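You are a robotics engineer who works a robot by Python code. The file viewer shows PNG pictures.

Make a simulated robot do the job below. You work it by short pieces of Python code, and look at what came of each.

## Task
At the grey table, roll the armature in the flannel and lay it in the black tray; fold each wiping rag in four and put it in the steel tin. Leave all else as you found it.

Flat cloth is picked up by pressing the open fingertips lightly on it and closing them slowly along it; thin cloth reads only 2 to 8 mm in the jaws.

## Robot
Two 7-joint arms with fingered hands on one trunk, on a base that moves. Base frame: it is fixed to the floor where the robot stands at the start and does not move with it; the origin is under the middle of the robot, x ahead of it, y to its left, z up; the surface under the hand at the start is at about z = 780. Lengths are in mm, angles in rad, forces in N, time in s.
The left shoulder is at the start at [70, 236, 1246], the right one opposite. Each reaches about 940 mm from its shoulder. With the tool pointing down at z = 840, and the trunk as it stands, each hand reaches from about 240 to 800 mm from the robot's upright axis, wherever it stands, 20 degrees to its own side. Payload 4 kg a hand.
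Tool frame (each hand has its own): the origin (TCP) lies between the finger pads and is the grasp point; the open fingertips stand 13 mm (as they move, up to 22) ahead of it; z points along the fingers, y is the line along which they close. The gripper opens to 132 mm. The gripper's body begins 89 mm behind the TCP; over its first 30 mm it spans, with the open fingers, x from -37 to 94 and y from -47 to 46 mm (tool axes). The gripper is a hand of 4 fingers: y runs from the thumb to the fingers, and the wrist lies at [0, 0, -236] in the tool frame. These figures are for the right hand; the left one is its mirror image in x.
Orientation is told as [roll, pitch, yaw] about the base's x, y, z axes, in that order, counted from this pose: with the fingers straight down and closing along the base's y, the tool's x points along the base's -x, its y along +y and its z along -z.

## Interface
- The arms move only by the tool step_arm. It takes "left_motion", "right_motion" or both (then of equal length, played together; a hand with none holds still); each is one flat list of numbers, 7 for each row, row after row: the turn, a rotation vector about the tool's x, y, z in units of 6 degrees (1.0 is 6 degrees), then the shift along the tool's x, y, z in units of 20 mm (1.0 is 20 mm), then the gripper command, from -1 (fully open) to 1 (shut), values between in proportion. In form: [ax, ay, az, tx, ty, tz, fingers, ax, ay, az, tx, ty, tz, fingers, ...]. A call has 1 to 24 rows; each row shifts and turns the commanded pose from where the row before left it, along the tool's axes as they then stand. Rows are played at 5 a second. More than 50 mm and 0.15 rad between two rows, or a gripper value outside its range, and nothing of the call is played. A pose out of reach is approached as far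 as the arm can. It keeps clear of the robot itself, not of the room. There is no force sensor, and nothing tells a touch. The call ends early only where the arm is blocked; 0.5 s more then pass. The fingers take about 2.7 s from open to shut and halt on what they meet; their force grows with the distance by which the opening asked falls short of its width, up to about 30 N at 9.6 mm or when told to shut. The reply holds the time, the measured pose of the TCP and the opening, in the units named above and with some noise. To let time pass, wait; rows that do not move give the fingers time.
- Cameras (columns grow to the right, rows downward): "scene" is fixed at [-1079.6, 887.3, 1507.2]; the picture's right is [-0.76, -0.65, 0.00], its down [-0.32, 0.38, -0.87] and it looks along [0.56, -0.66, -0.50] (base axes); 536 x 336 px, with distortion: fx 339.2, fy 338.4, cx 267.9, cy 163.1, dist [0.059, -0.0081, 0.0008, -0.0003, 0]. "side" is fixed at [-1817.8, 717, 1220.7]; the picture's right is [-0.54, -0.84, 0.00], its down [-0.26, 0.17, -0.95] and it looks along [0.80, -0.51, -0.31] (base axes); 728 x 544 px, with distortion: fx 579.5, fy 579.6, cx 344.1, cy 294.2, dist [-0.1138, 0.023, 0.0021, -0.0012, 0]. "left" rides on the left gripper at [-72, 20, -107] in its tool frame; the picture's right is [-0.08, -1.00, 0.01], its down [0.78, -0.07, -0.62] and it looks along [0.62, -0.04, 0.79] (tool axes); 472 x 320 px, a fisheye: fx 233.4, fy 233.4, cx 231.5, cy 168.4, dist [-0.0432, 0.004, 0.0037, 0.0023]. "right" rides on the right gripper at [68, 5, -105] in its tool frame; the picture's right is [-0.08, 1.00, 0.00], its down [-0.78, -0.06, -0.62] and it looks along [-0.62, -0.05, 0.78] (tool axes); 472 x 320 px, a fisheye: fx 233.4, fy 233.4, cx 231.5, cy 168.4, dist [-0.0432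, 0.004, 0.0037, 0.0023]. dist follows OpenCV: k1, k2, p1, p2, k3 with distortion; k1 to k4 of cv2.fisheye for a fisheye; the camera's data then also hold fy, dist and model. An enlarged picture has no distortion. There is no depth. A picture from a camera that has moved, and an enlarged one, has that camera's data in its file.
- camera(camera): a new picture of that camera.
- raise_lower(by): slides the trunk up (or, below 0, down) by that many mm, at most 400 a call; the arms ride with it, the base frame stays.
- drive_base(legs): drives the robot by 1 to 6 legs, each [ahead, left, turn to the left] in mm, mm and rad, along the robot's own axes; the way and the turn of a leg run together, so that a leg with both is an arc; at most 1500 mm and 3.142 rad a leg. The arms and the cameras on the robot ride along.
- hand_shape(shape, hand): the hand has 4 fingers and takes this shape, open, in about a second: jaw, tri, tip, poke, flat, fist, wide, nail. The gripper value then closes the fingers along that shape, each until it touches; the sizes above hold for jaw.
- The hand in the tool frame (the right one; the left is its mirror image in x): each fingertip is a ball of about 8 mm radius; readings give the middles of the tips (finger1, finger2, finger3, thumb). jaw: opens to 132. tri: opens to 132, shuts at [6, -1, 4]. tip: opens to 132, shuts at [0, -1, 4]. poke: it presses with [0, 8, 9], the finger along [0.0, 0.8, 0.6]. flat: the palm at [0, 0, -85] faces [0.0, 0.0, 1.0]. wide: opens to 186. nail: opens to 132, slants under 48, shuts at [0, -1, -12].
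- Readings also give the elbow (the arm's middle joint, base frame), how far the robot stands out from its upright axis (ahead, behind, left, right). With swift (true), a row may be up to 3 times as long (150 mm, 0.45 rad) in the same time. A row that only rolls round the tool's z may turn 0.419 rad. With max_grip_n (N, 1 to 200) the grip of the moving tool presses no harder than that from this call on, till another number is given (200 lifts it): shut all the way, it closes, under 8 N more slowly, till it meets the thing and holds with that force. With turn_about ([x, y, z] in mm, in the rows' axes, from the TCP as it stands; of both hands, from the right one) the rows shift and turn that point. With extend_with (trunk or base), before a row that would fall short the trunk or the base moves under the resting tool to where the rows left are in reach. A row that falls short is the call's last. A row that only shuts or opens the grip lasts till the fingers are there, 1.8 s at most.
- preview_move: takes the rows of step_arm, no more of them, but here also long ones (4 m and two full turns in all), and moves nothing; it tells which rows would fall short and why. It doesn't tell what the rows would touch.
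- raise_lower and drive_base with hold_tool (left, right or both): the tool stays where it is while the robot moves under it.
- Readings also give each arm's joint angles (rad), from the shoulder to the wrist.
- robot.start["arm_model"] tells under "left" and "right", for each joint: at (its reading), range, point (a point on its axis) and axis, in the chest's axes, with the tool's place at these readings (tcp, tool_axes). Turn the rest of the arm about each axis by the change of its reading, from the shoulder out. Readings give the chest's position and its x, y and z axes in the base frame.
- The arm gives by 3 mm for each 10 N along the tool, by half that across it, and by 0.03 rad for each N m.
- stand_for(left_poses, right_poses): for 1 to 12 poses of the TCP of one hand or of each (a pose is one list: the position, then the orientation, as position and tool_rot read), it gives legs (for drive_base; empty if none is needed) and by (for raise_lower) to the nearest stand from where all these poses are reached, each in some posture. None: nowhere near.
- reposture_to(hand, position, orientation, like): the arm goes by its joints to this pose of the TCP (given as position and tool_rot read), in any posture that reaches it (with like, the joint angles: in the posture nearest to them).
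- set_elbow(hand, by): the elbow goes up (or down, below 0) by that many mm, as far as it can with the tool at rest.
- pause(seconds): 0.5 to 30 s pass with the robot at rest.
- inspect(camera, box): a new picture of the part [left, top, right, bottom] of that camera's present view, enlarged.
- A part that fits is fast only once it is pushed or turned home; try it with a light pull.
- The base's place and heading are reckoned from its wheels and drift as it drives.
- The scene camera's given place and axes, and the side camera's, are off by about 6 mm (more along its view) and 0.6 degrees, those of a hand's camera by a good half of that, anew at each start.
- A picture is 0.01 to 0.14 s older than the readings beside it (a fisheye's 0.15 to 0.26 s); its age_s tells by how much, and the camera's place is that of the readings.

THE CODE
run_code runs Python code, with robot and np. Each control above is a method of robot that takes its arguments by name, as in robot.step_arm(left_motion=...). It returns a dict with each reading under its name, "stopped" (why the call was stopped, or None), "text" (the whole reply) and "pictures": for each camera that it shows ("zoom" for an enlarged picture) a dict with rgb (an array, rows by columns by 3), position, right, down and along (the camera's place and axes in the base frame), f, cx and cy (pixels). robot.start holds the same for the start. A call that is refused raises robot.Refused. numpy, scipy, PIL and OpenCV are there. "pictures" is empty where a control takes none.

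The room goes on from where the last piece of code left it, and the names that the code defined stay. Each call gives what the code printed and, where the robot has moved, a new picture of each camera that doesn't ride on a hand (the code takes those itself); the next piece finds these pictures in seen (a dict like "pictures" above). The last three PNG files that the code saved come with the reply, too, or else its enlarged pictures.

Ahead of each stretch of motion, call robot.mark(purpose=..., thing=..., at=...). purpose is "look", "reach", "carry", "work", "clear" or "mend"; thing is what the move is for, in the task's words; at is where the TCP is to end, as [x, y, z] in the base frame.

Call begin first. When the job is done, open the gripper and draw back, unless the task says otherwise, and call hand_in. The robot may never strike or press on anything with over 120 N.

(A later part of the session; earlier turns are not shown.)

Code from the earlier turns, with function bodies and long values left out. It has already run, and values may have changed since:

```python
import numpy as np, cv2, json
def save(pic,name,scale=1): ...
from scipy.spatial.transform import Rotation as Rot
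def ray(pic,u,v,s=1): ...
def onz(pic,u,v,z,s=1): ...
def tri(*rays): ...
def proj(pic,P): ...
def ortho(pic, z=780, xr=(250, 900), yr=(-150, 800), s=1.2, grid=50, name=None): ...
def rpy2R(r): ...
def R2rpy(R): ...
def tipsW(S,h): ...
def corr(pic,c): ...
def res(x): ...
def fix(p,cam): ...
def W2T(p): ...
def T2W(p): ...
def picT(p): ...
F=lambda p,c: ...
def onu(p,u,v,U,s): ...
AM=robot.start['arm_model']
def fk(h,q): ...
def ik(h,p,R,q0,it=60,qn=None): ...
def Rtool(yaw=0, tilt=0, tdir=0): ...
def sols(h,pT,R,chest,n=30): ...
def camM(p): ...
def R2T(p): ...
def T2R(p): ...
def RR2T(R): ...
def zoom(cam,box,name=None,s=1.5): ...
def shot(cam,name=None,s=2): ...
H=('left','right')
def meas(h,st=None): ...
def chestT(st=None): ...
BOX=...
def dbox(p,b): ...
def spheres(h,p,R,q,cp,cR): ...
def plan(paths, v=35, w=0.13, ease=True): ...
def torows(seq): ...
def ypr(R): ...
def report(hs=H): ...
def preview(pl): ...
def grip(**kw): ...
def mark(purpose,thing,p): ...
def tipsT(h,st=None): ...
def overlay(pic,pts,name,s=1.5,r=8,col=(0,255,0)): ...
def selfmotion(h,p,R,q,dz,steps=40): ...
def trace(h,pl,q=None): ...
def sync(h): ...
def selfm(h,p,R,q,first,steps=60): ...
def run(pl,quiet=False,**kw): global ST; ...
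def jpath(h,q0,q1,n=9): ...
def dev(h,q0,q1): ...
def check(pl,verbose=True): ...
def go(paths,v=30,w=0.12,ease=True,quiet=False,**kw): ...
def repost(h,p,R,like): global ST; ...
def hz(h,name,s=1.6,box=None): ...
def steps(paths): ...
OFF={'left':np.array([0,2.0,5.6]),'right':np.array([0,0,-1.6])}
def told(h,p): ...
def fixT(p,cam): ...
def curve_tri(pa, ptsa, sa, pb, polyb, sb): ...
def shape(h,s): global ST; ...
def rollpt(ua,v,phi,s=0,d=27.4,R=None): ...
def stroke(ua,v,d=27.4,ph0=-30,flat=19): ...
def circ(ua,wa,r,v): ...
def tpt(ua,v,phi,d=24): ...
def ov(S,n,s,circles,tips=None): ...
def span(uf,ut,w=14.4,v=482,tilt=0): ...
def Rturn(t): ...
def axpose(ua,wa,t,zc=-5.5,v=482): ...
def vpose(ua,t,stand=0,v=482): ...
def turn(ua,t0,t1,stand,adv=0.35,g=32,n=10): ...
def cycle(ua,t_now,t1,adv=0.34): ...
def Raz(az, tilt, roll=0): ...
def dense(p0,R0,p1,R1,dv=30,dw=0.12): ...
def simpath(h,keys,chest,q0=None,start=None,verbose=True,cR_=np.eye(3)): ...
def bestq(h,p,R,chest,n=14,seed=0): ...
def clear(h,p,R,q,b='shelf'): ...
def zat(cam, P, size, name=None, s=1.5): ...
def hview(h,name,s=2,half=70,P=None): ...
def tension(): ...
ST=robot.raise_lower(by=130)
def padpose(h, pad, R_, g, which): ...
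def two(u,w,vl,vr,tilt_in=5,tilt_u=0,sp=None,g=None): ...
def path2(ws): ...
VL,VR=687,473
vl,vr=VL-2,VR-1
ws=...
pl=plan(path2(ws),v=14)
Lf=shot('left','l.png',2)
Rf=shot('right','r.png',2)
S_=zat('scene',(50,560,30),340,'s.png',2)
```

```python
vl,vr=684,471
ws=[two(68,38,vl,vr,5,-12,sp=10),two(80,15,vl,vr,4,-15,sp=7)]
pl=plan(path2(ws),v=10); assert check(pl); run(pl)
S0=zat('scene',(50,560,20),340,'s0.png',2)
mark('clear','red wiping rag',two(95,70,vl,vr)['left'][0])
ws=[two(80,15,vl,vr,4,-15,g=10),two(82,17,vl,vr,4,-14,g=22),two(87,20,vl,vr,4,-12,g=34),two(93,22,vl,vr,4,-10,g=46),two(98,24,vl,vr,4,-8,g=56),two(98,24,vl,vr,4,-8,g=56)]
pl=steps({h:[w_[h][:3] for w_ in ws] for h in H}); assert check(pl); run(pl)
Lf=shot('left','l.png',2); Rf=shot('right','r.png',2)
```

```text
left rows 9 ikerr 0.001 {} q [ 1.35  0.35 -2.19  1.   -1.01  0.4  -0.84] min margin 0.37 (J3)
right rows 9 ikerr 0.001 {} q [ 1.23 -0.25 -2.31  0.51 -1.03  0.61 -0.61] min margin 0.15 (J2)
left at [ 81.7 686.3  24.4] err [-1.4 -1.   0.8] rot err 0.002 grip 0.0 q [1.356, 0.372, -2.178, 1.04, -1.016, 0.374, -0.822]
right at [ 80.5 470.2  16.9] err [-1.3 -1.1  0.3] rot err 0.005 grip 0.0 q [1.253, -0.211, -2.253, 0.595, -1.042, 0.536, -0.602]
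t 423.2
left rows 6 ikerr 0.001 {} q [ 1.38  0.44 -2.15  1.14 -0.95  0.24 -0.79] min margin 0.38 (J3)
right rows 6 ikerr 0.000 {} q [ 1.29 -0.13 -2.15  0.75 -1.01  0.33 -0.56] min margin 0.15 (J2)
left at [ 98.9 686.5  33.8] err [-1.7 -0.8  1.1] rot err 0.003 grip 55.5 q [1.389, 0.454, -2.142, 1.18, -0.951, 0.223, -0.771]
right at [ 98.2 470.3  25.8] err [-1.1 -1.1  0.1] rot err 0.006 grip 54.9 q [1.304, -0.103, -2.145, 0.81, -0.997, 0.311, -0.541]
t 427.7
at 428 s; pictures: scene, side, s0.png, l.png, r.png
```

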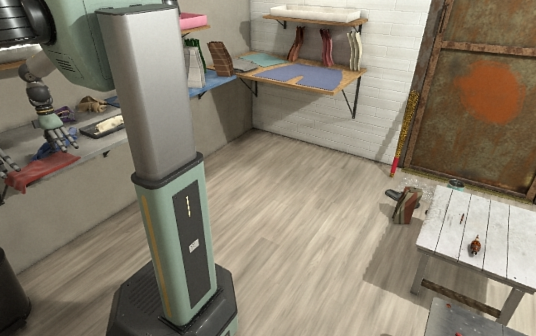

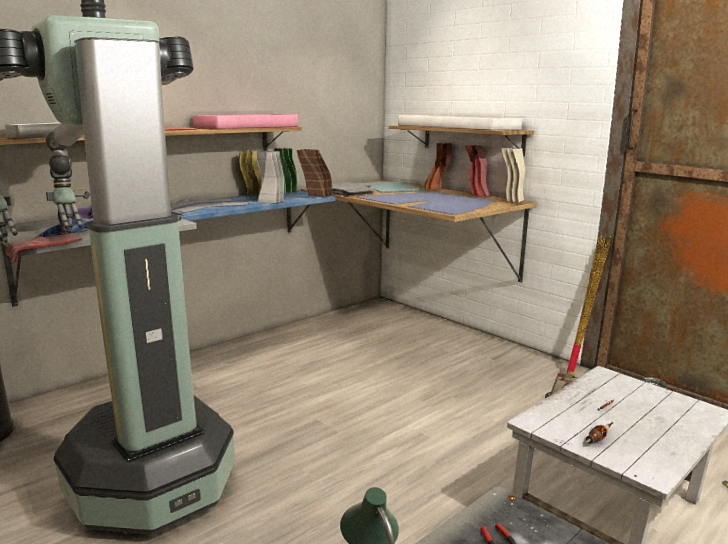

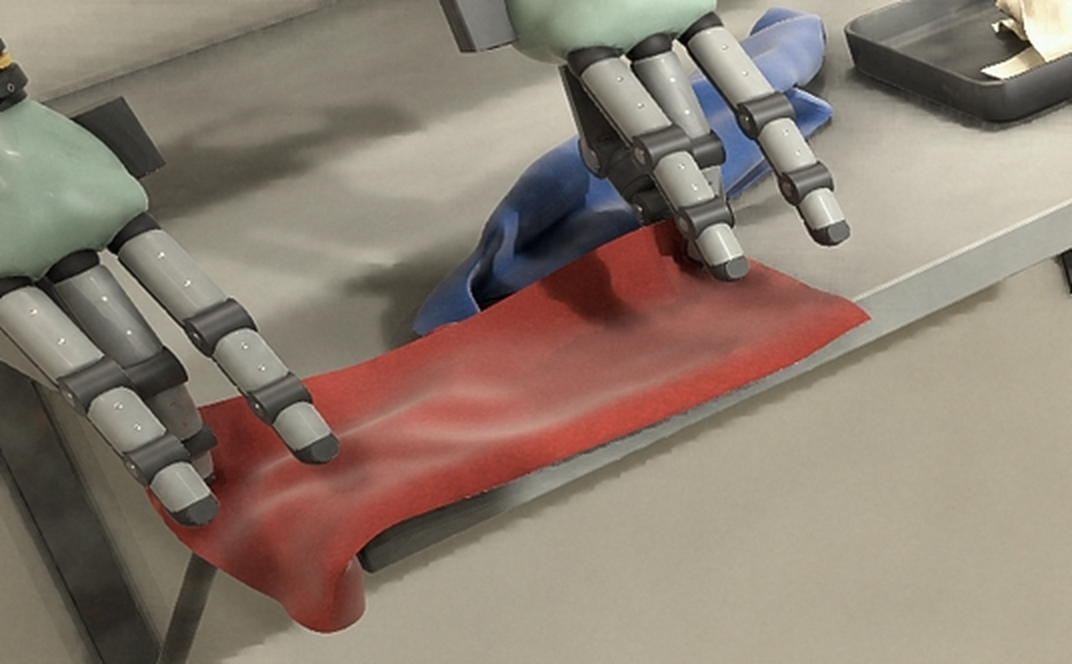

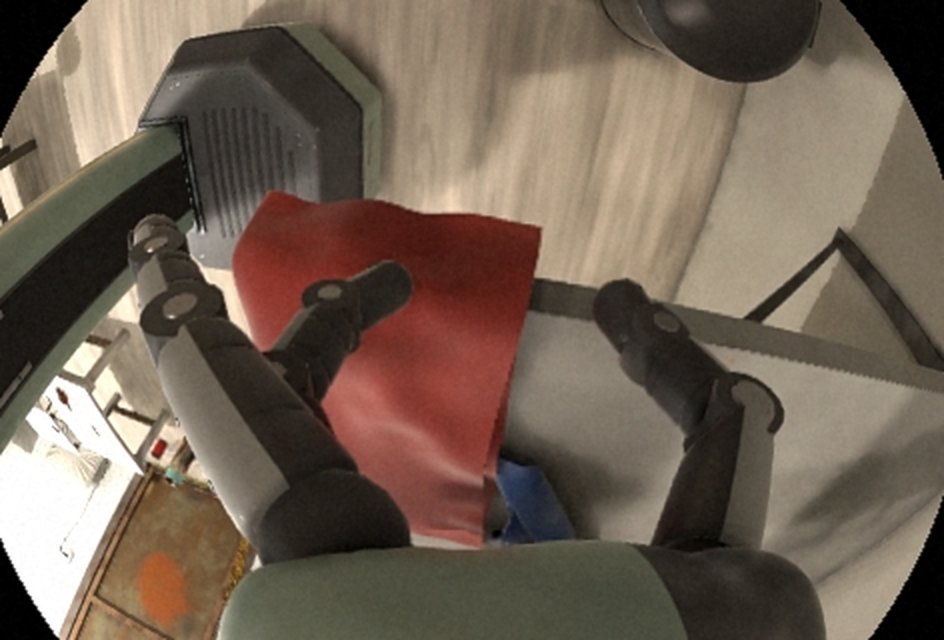

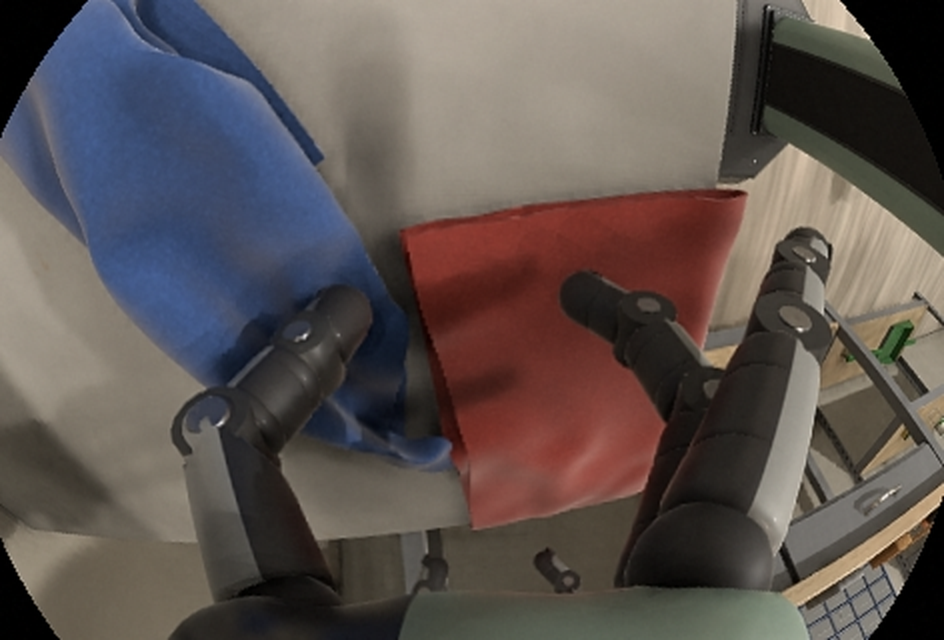

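```python
report()
print(BOX)
a=zat('scene',(80,540,0),520,'a.png',1.5); b=zat('side',(80,540,0),520,'b.png',1.5)
c=shot('scene','c.png',2)
print(a['position'],b['position'])
```

```text
left at [ 98.9 686.5  33.8] err [-1.7 -0.8  1.1] rot err 0.003 grip 55.5 q [1.389, 0.454, -2.142, 1.18, -0.951, 0.223, -0.771]
right at [ 98.2 470.3  25.8] err [-1.1 -1.1  0.1] rot err 0.006 grip 54.9 q [1.304, -0.103, -2.145, 0.81, -0.997, 0.311, -0.541]
{'shelf': ([270, -900, 332], [520, 720, 351]), 'tin': ([274, 205, 350], [467, 567, 400]), 'wall': ([514, -900, -800], [900, 2000, 1500]), 'table': ([0, 0, -25], [514, 665, 0]), 'tray': ([86, 13, 0], [218, 316, 24])}
[-1329.34  1091.18   723.55] [-2091.3   1032.06   442.65]
at 428 s; pictures: a.png, b.png, c.png
```

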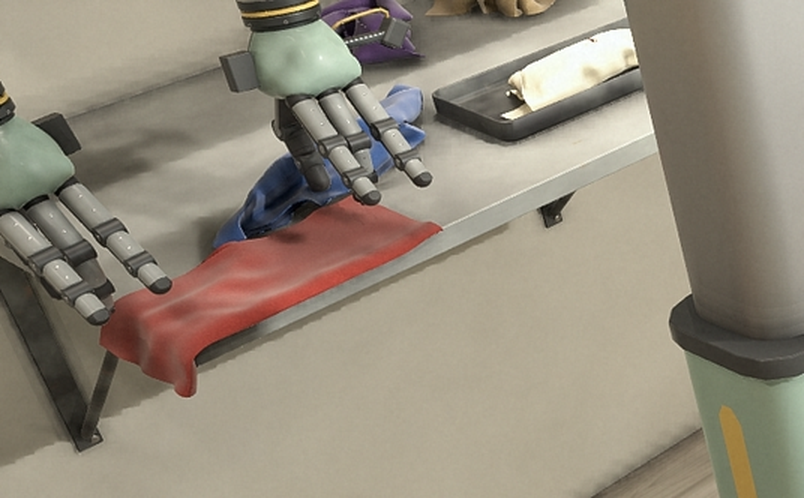

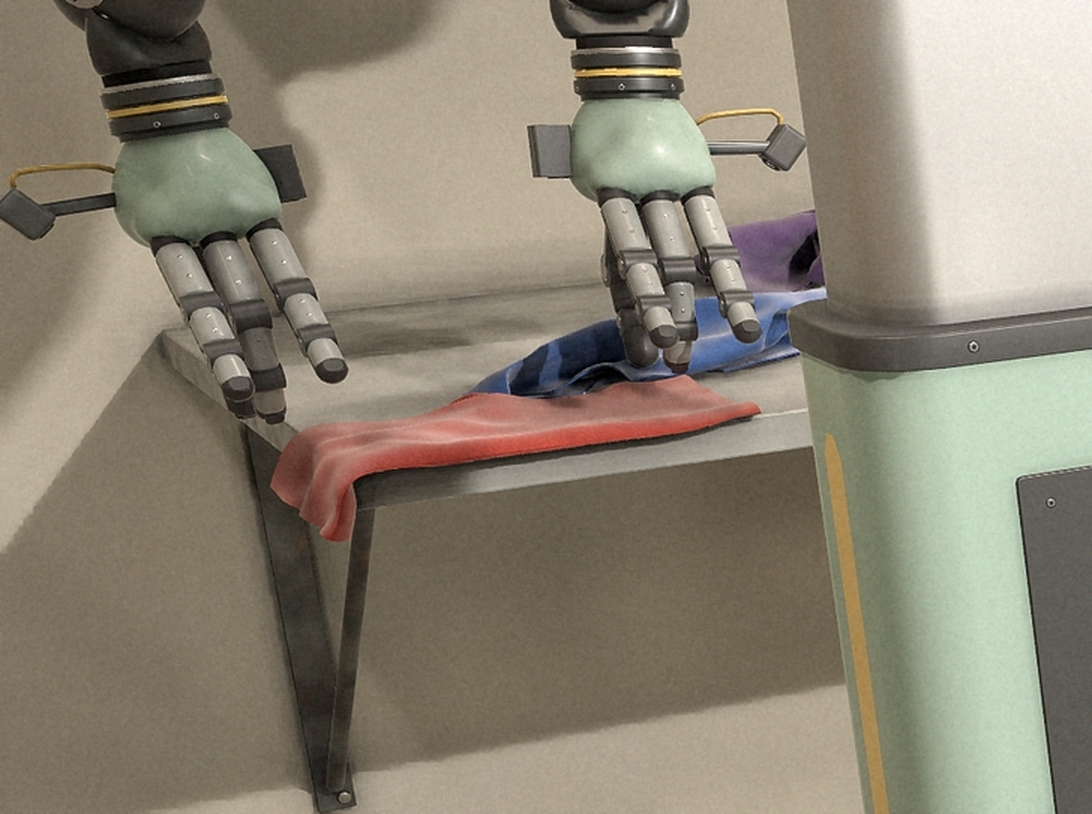

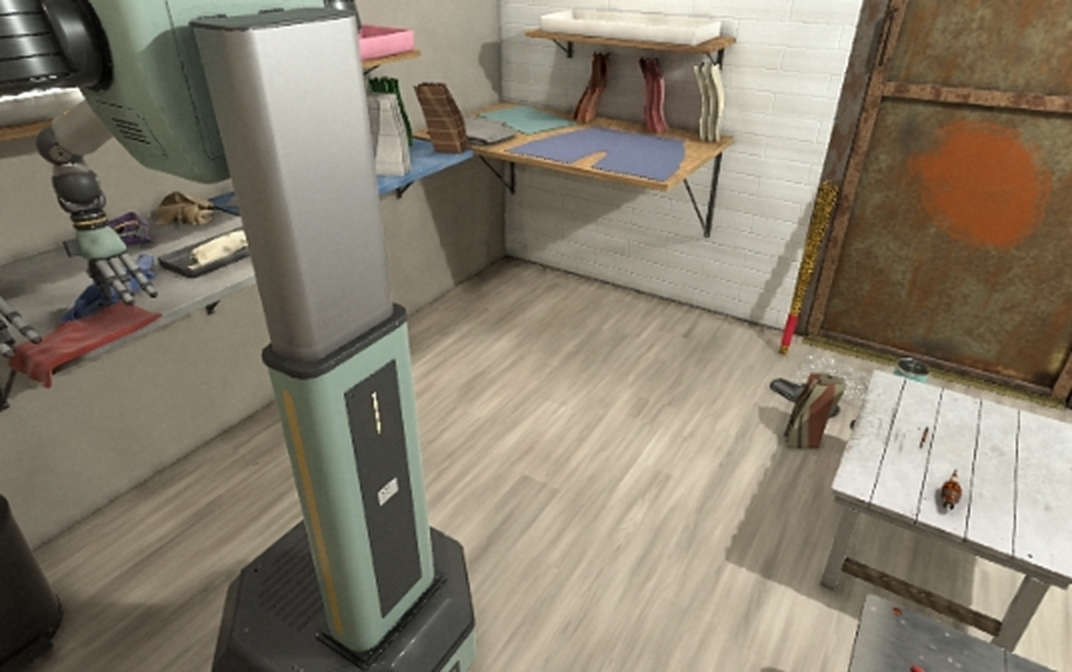

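```python
Lp=shot('left','a.png',2.2); Rp=shot('right','b.png',2.2)
Zs=zat('side',(40,680,-10),170,'c.png',1.3)
Zc=zat('scene',(40,680,-10),170,None,1.3)
print(Lp['position'],Rp['position'])
```

```text
[ 95.21 763.27 130.6 ] [106.03 387.97 127.5 ]
at 428 s; pictures: a.png, b.png, c.png
```

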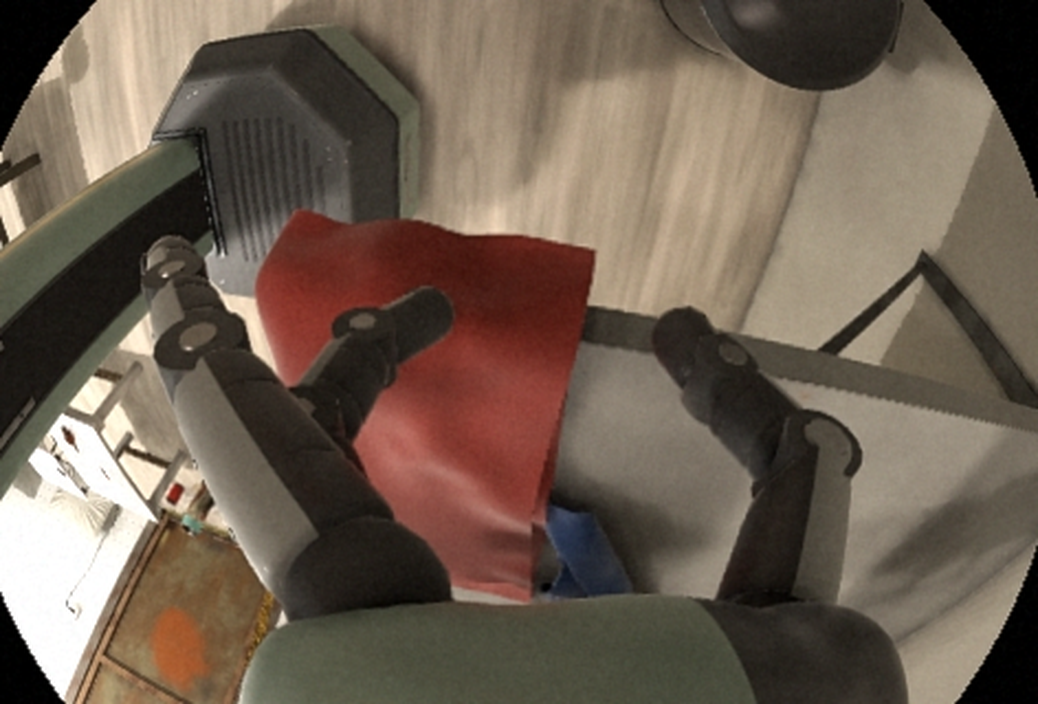

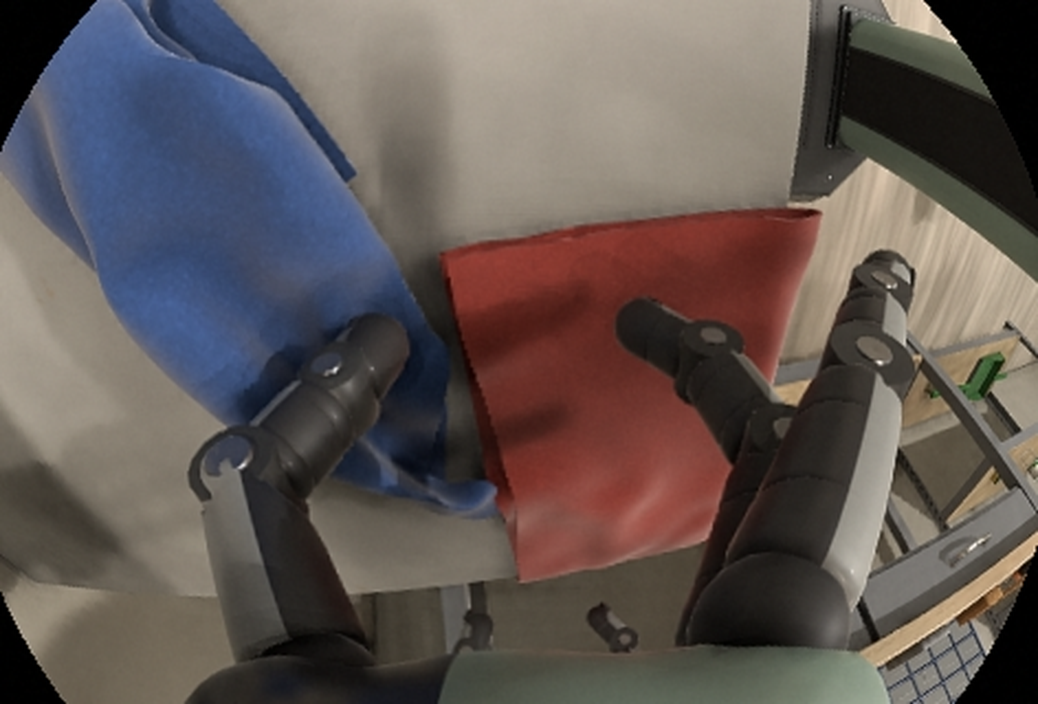

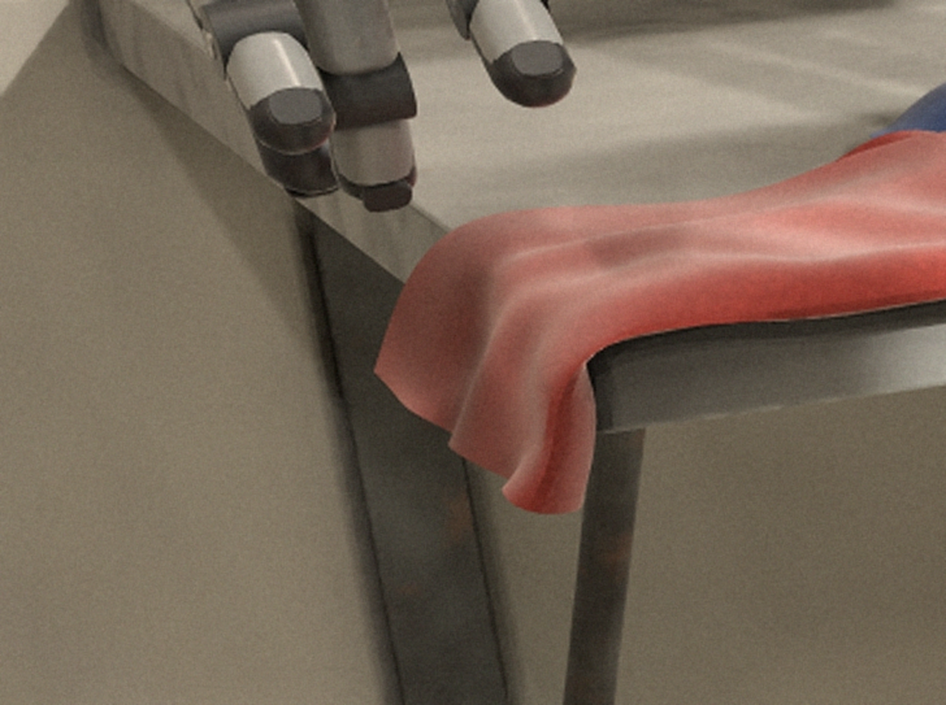

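```python
for a,b in [((594,250),(375,371)),((418,221),(450,445)),((297,209),(503,490))]:
    print(tri(ray(Lp,*a,2.2),ray(Zs,*b,1.3)))
curve_tri(Lp,[(594,250),(530,238),(470,235),(418,221),(350,225),(297,209)],2.2,Zs,[(375,371),(405,405),(455,428),(450,445),(510,478),(503,490),(530,510)],1.3)
curve_tri(Lp,[(590,280),(585,310),(580,340),(572,380)],2.2,Zs,[(375,371),(390,325),(410,280),(440,238),(480,215),(540,207),(700,203)],1.3)
print('table edge',[onz(Lp,u,v,0,2.2).round(1) for u,v in [(600,345),(650,351),(800,380),(900,400)]])
print('right end',[onz(Rp,u,v,3,2.2).round(1) for u,v in [(442,254),(600,226),(820,211)]])
save(Zc,'c.png',1.3)
```

```text
(array([106.6 , 686.41, -24.55]), [1.9, 1.9])
(array([ 44.04, 685.23, -29.87]), [1.4, 1.4])
(array([ -6.4 , 685.7 , -30.25]), [0.8, 0.8])
(594, 250) [107.7 676.8 -39.2] [0.0, 0.0]
(530, 238) [ 84.  680.2 -34.3] [0.0, 0.0]
(470, 235) [ 60.4 673.5 -43.3] [0.1, 0.1]
(418, 221) [ 44.8 685.2 -26.8] [0.0, 0.0]
(350, 225) [ 15.6 679.8 -32.5] [1.4, 1.4]
(297, 209) [ -4.5 686.5 -26.8] [0.0, 0.0]
(590, 280) [106.1 680.6 -10.3] [0.0, 0.0]
(585, 310) [105.7 674.7  -2. ] [0.1, 0.1]
(580, 340) [105.6 667.6   4.2] [0.1, 0.1]
(572, 380) [105.5 652.8   6.7] [0.0, 0.0]
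table edge [array([112.6, 663.5,   0. ]), array([129.1, 664.5,   0. ]), array([186.5, 663.8,   0. ]), array([238.2, 663.8,   0. ])]
right end [array([110.9, 454.4,   3. ]), array([ 66.5, 451.8,   3. ]), array([-13.8, 450.1,   3. ])]
at 428 s; pictures: c.png
```

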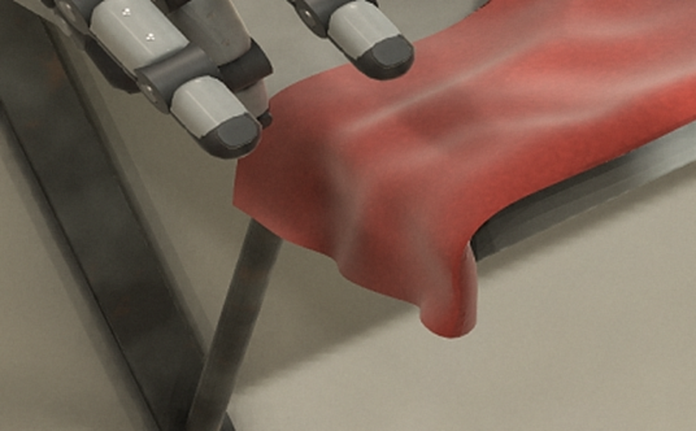

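```python
print(ST['left_fingertips'])
def ontool(pic,h,u,v,x,s):
    p,R_=meas(h); p=p-OFF[h]; o,d=ray(pic,u,v,s); o=R_.T@(o-p); d=R_.T@d; return (o+d*(x-o[0])/d[0]).round(1)
print('tip',ontool(Lp,'left',428,313,0,2.2),'DIP',ontool(Lp,'left',362,322,-9,2.2),'thumb tip',ontool(Lp,'left',683,338,0,2.2),'thumb DIP',ontool(Lp,'left',733,353,-10,2.2),'thumb mid',ontool(Lp,'left',830,440,-11,2.2))
cp,cR=chestT(); print(cp,cR.round(3))
for az,ti in [(-80,75),(-70,75),(-85,70)]:
    print(az,ti)
    K=[('up',(70,740,60),Raz(az,40,0)@Rot.from_euler('z',0,degrees=True).as_matrix()),('pre',(35,730,0),Raz(az,ti,0)),('g',(45,686,3),Raz(az,ti,0)),('a1',(45,665,70),Raz(az,50,0)),('a2',(45,590,105),Raz(-90,25,0)),('a3',(45,520,75),Rtool(0,0,0)),('a4',(45,475,20),Rtool(0,12,90))]
    simpath('left',K,cp,cR_=cR)
```

```text
[[-22.8, 103.1, -12.9], [0.1, 35.6, 5.3], [23.5, 102.7, -11.8], [-0.2, -36.8, 4.1]]
tip [ 0.  34.6  8.7] DIP [ -9.   47.  -11.2] thumb tip [  0.  -34.9   6. ] thumb DIP [-10.  -39.5 -14.1] thumb mid [-11.  -52.8 -44.2]
[-439.6   461.29  593.2 ] [[ 1.  0.  0.]
 [-0.  1.  0.]
 [-0. -0.  1.]]
-80 75
up       e0.000 mg 0.18 J3  [ 1.41  0.92 -2.39  1.4  -0.11  0.54 -2.26] elbow [-152.  958.  535.]
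pre      e0.001 mg 0.39 J4  [ 0.57  0.6  -1.63  0.43  0.39  1.42 -2.18] elbow [-210.  865.  337.]
g        e0.000 mg 0.56 J4  [ 0.62  0.62 -1.73  0.6   0.46  1.26 -2.11] elbow [-204.  873.  346.]
a1       e0.001 mg 0.10 J3  [ 1.38  0.88 -2.47  1.51  0.17  0.5  -2.15] elbow [-146.  950.  526.]
a2       e0.000 mg 0.05 J3  [ 1.7   0.57 -2.51  1.74 -0.3   0.17 -2.  ] elbow [-70. 866. 608.]
a3       e0.000 mg 0.12 J3  [ 1.66  0.06 -2.44  1.56 -0.7   0.09 -1.64] elbow [-25. 697. 600.]
a4       e0.000 mg 0.05 J3  [ 1.47 -0.27 -2.52  1.16 -0.88  0.22 -1.6 ] elbow [-49. 585. 533.]
-70 75
up       e0.000 mg 0.21 J3  [ 1.39  0.98 -2.36  1.5  -0.06  0.39 -2.15] elbow [-170.  972.  535.]
pre      e0.001 mg 0.61 J4  [ 0.51  0.7  -1.67  0.64  0.68  1.15 -1.94] elbow [-237.  896.  344.]
g        e0.000 mg 0.74 J4  [ 0.59  0.7  -1.81  0.77  0.7   0.99 -1.94] elbow [-223.  897.  353.]
a1       e0.000 mg 0.13 J3  [ 1.35  0.94 -2.44  1.61  0.21  0.32 -2.09] elbow [-164.  964.  523.]
a2       e0.000 mg 0.08 J3  [ 1.69  0.58 -2.49  1.74 -0.32  0.17 -2.02] elbow [-72. 869. 604.]
a3       e0.000 mg 0.14 J3  [ 1.65  0.08 -2.42  1.56 -0.72  0.08 -1.65] elbow [-25. 700. 596.]
a4       e0.000 mg 0.07 J3  [ 1.46 -0.26 -2.5   1.15 -0.9   0.21 -1.62] elbow [-48. 587. 531.]
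-85 70
up       e0.000 mg 0.16 J3  [ 1.42  0.88 -2.4   1.35 -0.13  0.62 -2.32] elbow [-143.  949.  535.]
pre      e0.001 mg 0.51 J4  [ 0.68  0.66 -1.81  0.55  0.31  1.34 -2.24] elbow [-195.  883.  361.]
g        e0.000 mg 0.66 J4  [ 0.74  0.66 -1.88  0.69  0.33  1.2  -2.21] elbow [-185.  885.  371.]
a1       e0.001 mg 0.17 J3  [ 1.36  0.87 -2.39  1.46  0.07  0.59 -2.24] elbow [-144.  947.  520.]
a2       e0.000 mg 0.13 J3  [ 1.66  0.61 -2.44  1.74 -0.37  0.16 -2.04] elbow [-76. 876. 597.]
a3       e0.000 mg 0.18 J3  [ 1.62  0.1  -2.38  1.55 -0.76  0.06 -1.68] elbow [-25. 707. 589.]
a4       e0.000 mg 0.11 J3  [ 1.44 -0.24 -2.46  1.14 -0.94  0.18 -1.65] elbow [-48. 592. 526.]
at 428 s; pictures: none, as the robot has not moved
```

```python
RgL=Raz(-80,73,0); RsR=Raz(35,58,0)
pre=padpose('left',(45,712,-50),RgL,70,1); print(pre)
pL=[((97,692,62),Rtool(84,8,-90),60),((75,715,62),Rtool(45,35,-85),66),((52,715,25),Raz(-72,60,0),70),(pre,RgL,70)]
pR=[((96,468,62),None,58),((40,440,95),Rtool(105,15,20),60),((-50,400,90),Raz(30,42,0),60),((-85,385,55),RsR,60)]
pl=plan({'left':pL,'right':pR},v=32,w=0.125); print(check(pl))
for h in H:
    tt=np.array([[p-OFF[h]+R_@np.array(t) for t in [(-23,103,-12),(0,g/2+9,5),(23,103,-12),(0,-g/2-9,4)]] for p,R_,g in pl[h]])
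    print(h,'min dist to table', [round(min(dbox(c,BOX['table']) for c in tt[:,i])) for i in range(4)])
    if h=='left': print(tt[:,1].round())
preview(pl)
```

```text
[ 48.57 706.1   -2.05]
left rows 18 ikerr 0.001 {} q [ 0.62  0.6  -1.73  0.5   0.48  1.3  -2.08] min margin 0.34 (J3)
right rows 18 ikerr 0.001 {} q [ 0.86  0.62 -2.53  1.92  1.21 -0.6  -2.35] min margin 0.02 (J3)
True
left min dist to table [68, 34, 55, 27]
[[ 63. 685.  27.]
 [ 62. 687.  36.]
 [ 59. 692.  51.]
 [ 56. 698.  49.]
 [ 54. 706.  47.]
 [ 52. 713.  44.]
 [ 50. 721.  42.]
 [ 49. 727.  40.]
 [ 47. 732.  37.]
 [ 46. 734.  34.]
 [ 45. 734.  29.]
 [ 44. 734.  21.]
 [ 44. 734.  11.]
 [ 45. 733.   0.]
 [ 46. 732. -11.]
 [ 47. 730. -21.]
 [ 47. 725. -32.]
 [ 47. 716. -45.]
 [ 47. 712. -51.]]
right min dist to table [55, 27, 52, 18]
every row is in reach
at 428 s; pictures: scene, side
```

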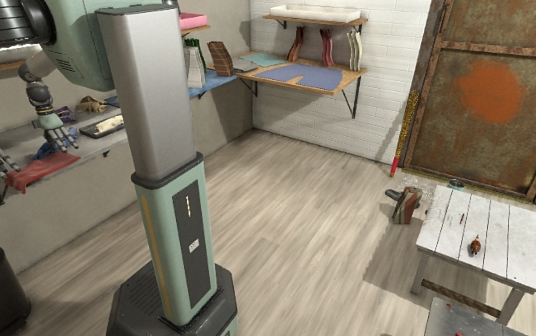

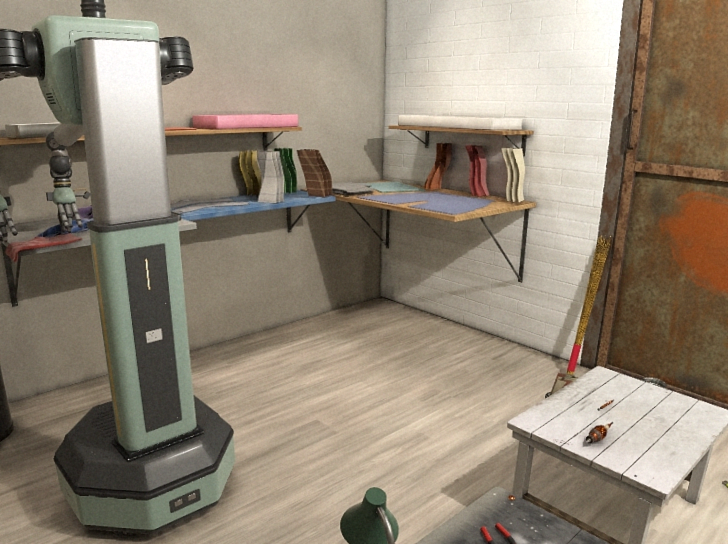

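```python
print(np.array(AM['right']['range']).T)
for az,ti in [(20,60),(35,60),(50,60),(60,65),(35,72)]:
    print(az,ti); R_=Raz(az,ti,0)
    simpath('right',[('up',(40,440,95),Rtool(105,15,20)),('sb',np.array((-12,515,5))-R_[:,2]*110+[0,-40,0],R_),('g',(-12,515,5),R_),('d',(-15,405,8),R_)],cp)
```

```text
[[-1.15 -0.4  -2.57  0.03 -1.47 -2.01 -3.  ]
 [ 2.97  2.57  2.57  2.51  1.47  2.01  3.  ]]
20 60
up       e0.000 mg 0.44 J3  [ 1.49  0.23 -2.12  1.74 -0.9  -0.4  -0.38] elbow [-32. 172. 550.]
sb       e0.023 mg 0.03 J3  [ 1.06 -0.02 -2.54  1.89 -1.02 -1.81  0.21] elbow [-84. 250. 401.]
g        e0.125 mg 0.02 J3  [ 1.14 -0.17 -2.55  1.59 -0.43 -1.42 -0.32] elbow [-76. 301. 430.]
d        e0.213 mg 0.02 J3  [ 1.15 -0.03 -2.55  1.75 -0.71 -1.56 -0.05] elbow [-67. 251. 431.]
35 60
up       e0.000 mg 0.44 J3  [ 1.49  0.23 -2.12  1.74 -0.9  -0.4  -0.38] elbow [-32. 172. 550.]
sb       e0.001 mg 0.02 J3  [ 0.83  0.51 -2.54  1.89  1.31 -0.66 -2.4 ] elbow [-162.   71.  363.]
g        e0.000 mg 0.19 J3  [ 0.82  0.28 -2.37  1.51  0.92 -0.73 -2.02] elbow [-140.  150.  345.]
d        e0.000 mg 0.07 J3  [ 0.88  0.5  -2.49  1.63  1.02 -0.58 -2.04] elbow [-146.   75.  375.]
50 60
up       e0.000 mg 0.44 J3  [ 1.49  0.23 -2.12  1.74 -0.9  -0.4  -0.38] elbow [-32. 172. 550.]
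sb       e0.001 mg 0.03 J3  [ 0.99  0.69 -2.54  1.9   0.92 -0.36 -2.25] elbow [-155.   16.  418.]
g        e0.000 mg 0.21 J3 (30, 'cam', 'table') [ 0.9   0.37 -2.36  1.53  0.72 -0.44 -2.02] elbow [-128.  118.  370.]
d        e0.000 mg 0.10 J3 (31, 'cam', 'table') [ 0.95  0.59 -2.47  1.61  0.81 -0.28 -2.04] elbow [-143.   47.  401.]
60 65
up       e0.000 mg 0.44 J3  [ 1.49  0.23 -2.12  1.74 -0.9  -0.4  -0.38] elbow [-32. 172. 550.]
sb       e0.001 mg 0.05 J3  [ 1.    0.74 -2.52  1.75  0.83 -0.05 -2.2 ] elbow [-160.    4.  427.]
g        e0.000 mg 0.22 J3 (18, 'cam', 'table') [ 0.89  0.4  -2.35  1.44  0.71 -0.16 -2.05] elbow [-133.  108.  369.]
d        e0.000 mg 0.13 J3 (19, 'cam', 'table') [ 0.93  0.61 -2.44  1.49  0.79  0.   -2.05] elbow [-150.   42.  398.]
35 72
up       e0.000 mg 0.44 J3  [ 1.49  0.23 -2.12  1.74 -0.9  -0.4  -0.38] elbow [-32. 172. 550.]
sb       e0.001 mg 0.07 J5  [ 0.59  0.51 -2.42  1.63  1.39 -0.36 -2.39] elbow [-218.   72.  321.]
g        e0.000 mg 0.30 J3 (38, 'cam', 'table') [ 0.62  0.27 -2.27  1.3   1.12 -0.46 -2.16] elbow [-192.  154.  304.]
d        e0.000 mg 0.21 J3 (39, 'cam', 'table') [ 0.67  0.49 -2.36  1.42  1.2  -0.34 -2.13] elbow [-194.   79.  332.]
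at 428 s; pictures: none, as the robot has not moved
```

```python
RsR=Raz(50,58,0)
pR=[((96,468,62),None,58),((60,455,92),Rtool(118,18,50),60),((-20,430,90),Raz(48,42,0),60),((-62,410,68),RsR,60)]
pl=plan({'left':pL,'right':pR},v=32,w=0.125); ok=check(pl)
for h in H:
    tt=np.array([[p-OFF[h]+R_@np.array(t) for t in [(-23,103,-12),(0,g/2+9,5),(23,103,-12),(0,-g/2-9,4)]] for p,R_,g in pl[h]])
    print(h,'min dist to table', [round(min(dbox(c,BOX['table']) for c in tt[:,i])) for i in range(4)])
assert ok
mark('reach',"red wiping rag's left edge",(45,686,5)); run(pl)
Lp=shot('left','a.png',2.2); Rp=shot('right','b.png',2.2); Zs=zat('side',(40,690,-15),200,'c.png',1.3); print(tipsT('left')-OFF['left'])
```

```text
left rows 18 ikerr 0.001 {} q [ 0.62  0.6  -1.73  0.5   0.48  1.3  -2.08] min margin 0.34 (J3)
right rows 18 ikerr 0.001 {} q [ 1.05  0.68 -2.53  1.93  0.85 -0.42 -2.21] min margin 0.03 (J3)
left min dist to table [68, 34, 55, 27]
right min dist to table [55, 27, 52, 18]
left at [ 46.2 704.7  -1.9] err [-2.4 -1.4  0.2] rot err 0.003 grip 68.7 q [0.627, 0.637, -1.726, 0.579, 0.396, 1.269, -2.162]
right at [-63.5 408.1  69.1] err [-1.5 -1.9  1.1] rot err 0.000 grip 58.8 q [0.803, 0.85, -2.159, 1.958, 0.627, -0.332, -2.356]
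t 431.8
[[  61.    748.31 -102.45]
 [  45.1   709.91  -49.39]
 [  15.63  739.04 -102.29]
 [  48.88  687.38   33.76]]
at 432 s; pictures: scene, side, a.png, b.png, c.png
```

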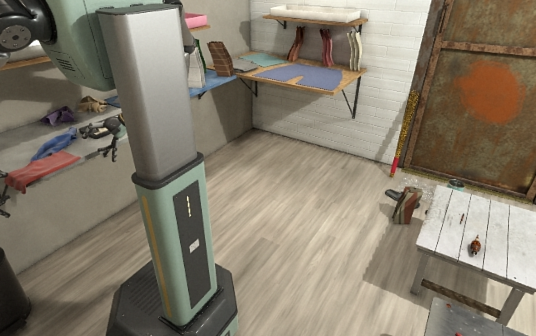

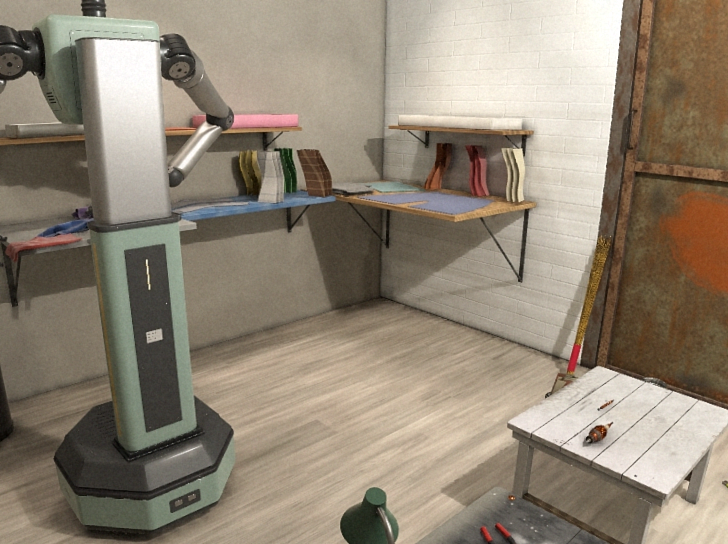

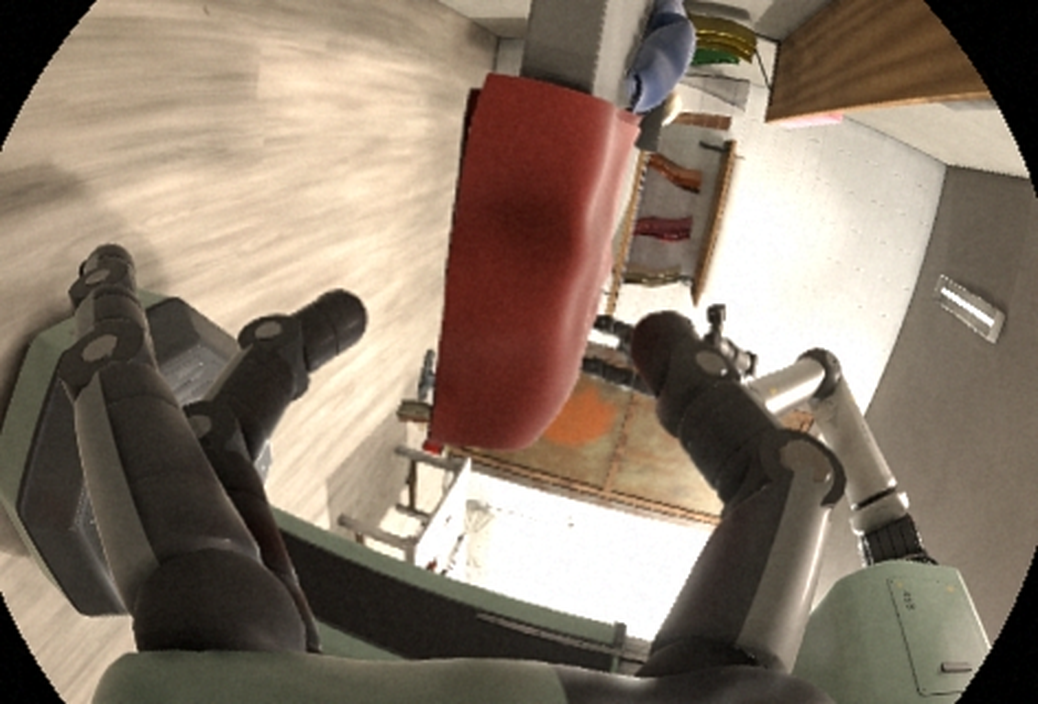

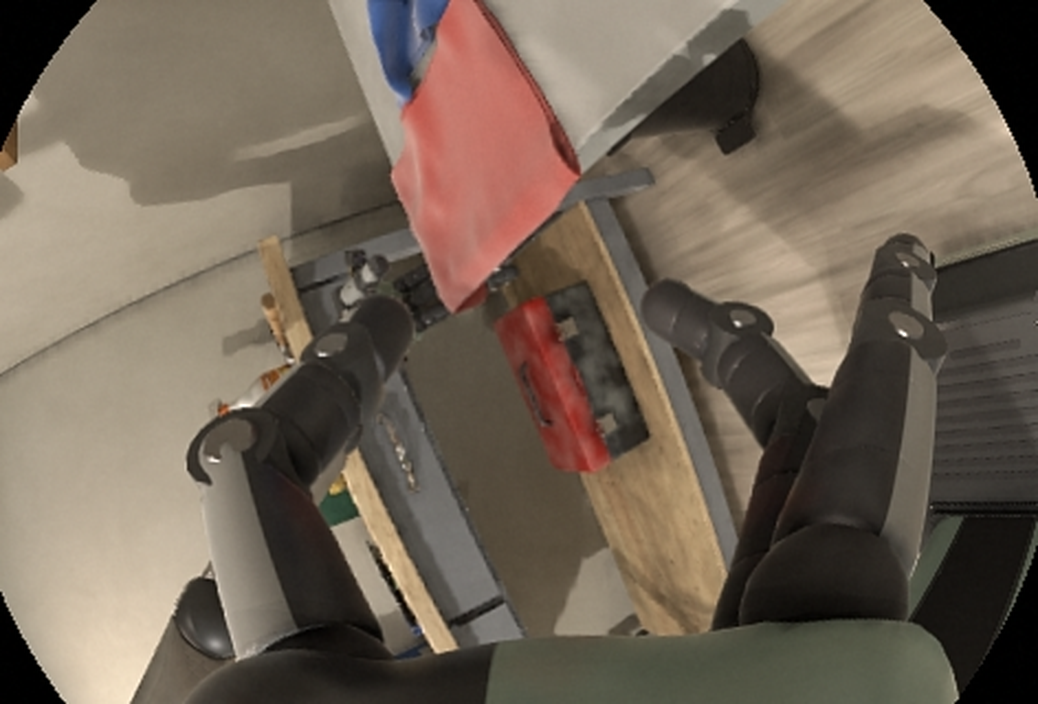

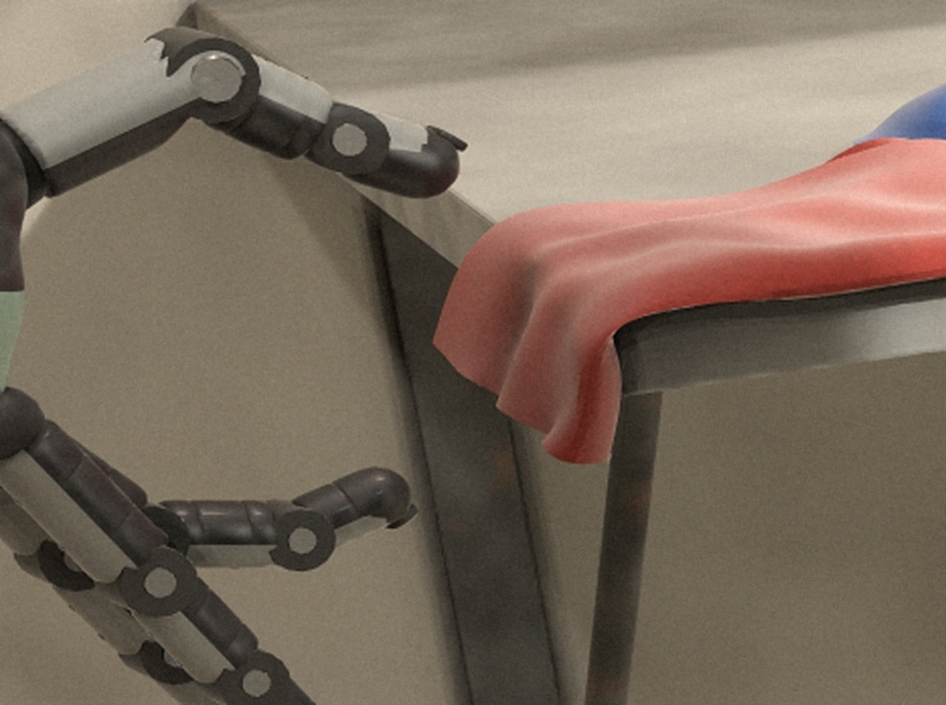

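```python
print('ball',tri(ray(Lp,338,315,2.2),ray(Zs,385,492,1.3)))
print('thumb',tri(ray(Lp,665,342,2.2),ray(Zs,432,168,1.3)))
print('corner',tri(ray(Lp,487,74,2.2),ray(Zs,433,344,1.3)))
print('front',tri(ray(Lp,432,440,2.2),ray(Zs,543,440,1.3)))
def onplane(pic,u,v,s,ax,val):
    o,d=ray(pic,u,v,s); return (o+d*(val-o[ax])/d[ax]).round(1)
print('table lower/upper edge at v=664',onplane(Lp,525,40,2.2,1,664),onplane(Lp,600,50,2.2,1,664))
print('hem at v=682',[onplane(Lp,u,v,2.2,1,682) for u,v in [(472,90),(458,180),(447,260),(440,340),(433,420)]])
print('side: table edge', onz(Zs,400,150,0,1.3).round(1), onz(Zs,480,212,0,1.3).round(1))
```

```text
ball (array([ 49.47, 712.63, -48.11]), [2.3, 2.3])
thumb (array([ 53.04, 689.33,  30.09]), [0.4, 0.4])
corner (array([109.22, 687.43, -25.37]), [1.1, 1.1])
front (array([  0.69, 684.45, -30.65]), [0.9, 0.9])
table lower/upper edge at v=664 [123.1 664.  -22.7] [122.9 664.   -1.6]
hem at v=682 [array([105.2, 682. , -29.4]), array([ 81., 682., -30.]), array([ 58.8, 682. , -30.6]), array([ 34.8, 682. , -30.5]), array([  7. , 682. , -30.8])]
side: table edge [243.4 665.8   0. ] [142.7 665.9   0. ]
at 432 s; pictures: none, as the robot has not moved
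```

```python
W_=[((45,688,-48),70),((45,671,-45),68),((45,674,-34),62),((45,677,-22),52),((45,681,-12),40),((45,686,-3),26)]
pl=plan({'left':[(padpose('left',p,RgL,g,1),RgL,g) for p,g in W_]},v=12); print(check(pl))
tt=np.array([p-OFF['left']-[2,1,-0.9]+R_@np.array((0,g/2+9,4)) for p,R_,g in pl['left']]); print(tt.round())
run(pl)
Lp=shot('left','a.png',2.2); Zs=zat('side',(40,690,-5),170,'c.png',1.3); Zc=zat('scene',(40,690,-5),170,'b.png',1.3); print(tipsT('left')-OFF['left'])
```

```text
left rows 9 ikerr 0.000 {} q [ 0.71  0.73 -1.83  0.8   0.43  1.13 -2.12] min margin 0.46 (J4)
True
[[ 45. 712. -50.]
 [ 45. 707. -50.]
 [ 45. 696. -49.]
 [ 45. 685. -48.]
 [ 45. 672. -46.]
 [ 45. 673. -36.]
 [ 45. 677. -23.]
 [ 45. 680. -13.]
 [ 45. 684.  -6.]
 [ 45. 686.  -3.]]
left at [ 45.7 685.5  25.1] err [-1.8 -1.   1.2] rot err 0.003 grip 28.2 q [0.724, 0.759, -1.859, 0.862, 0.44, 1.096, -2.124]
t 434.1
[[ 61.02 727.46 -74.03]
 [ 45.04 684.61   0.21]
 [ 16.2  717.89 -72.95]
 [ 46.73 674.41  40.55]]
at 435 s; pictures: scene, side, a.png, c.png, b.png
```

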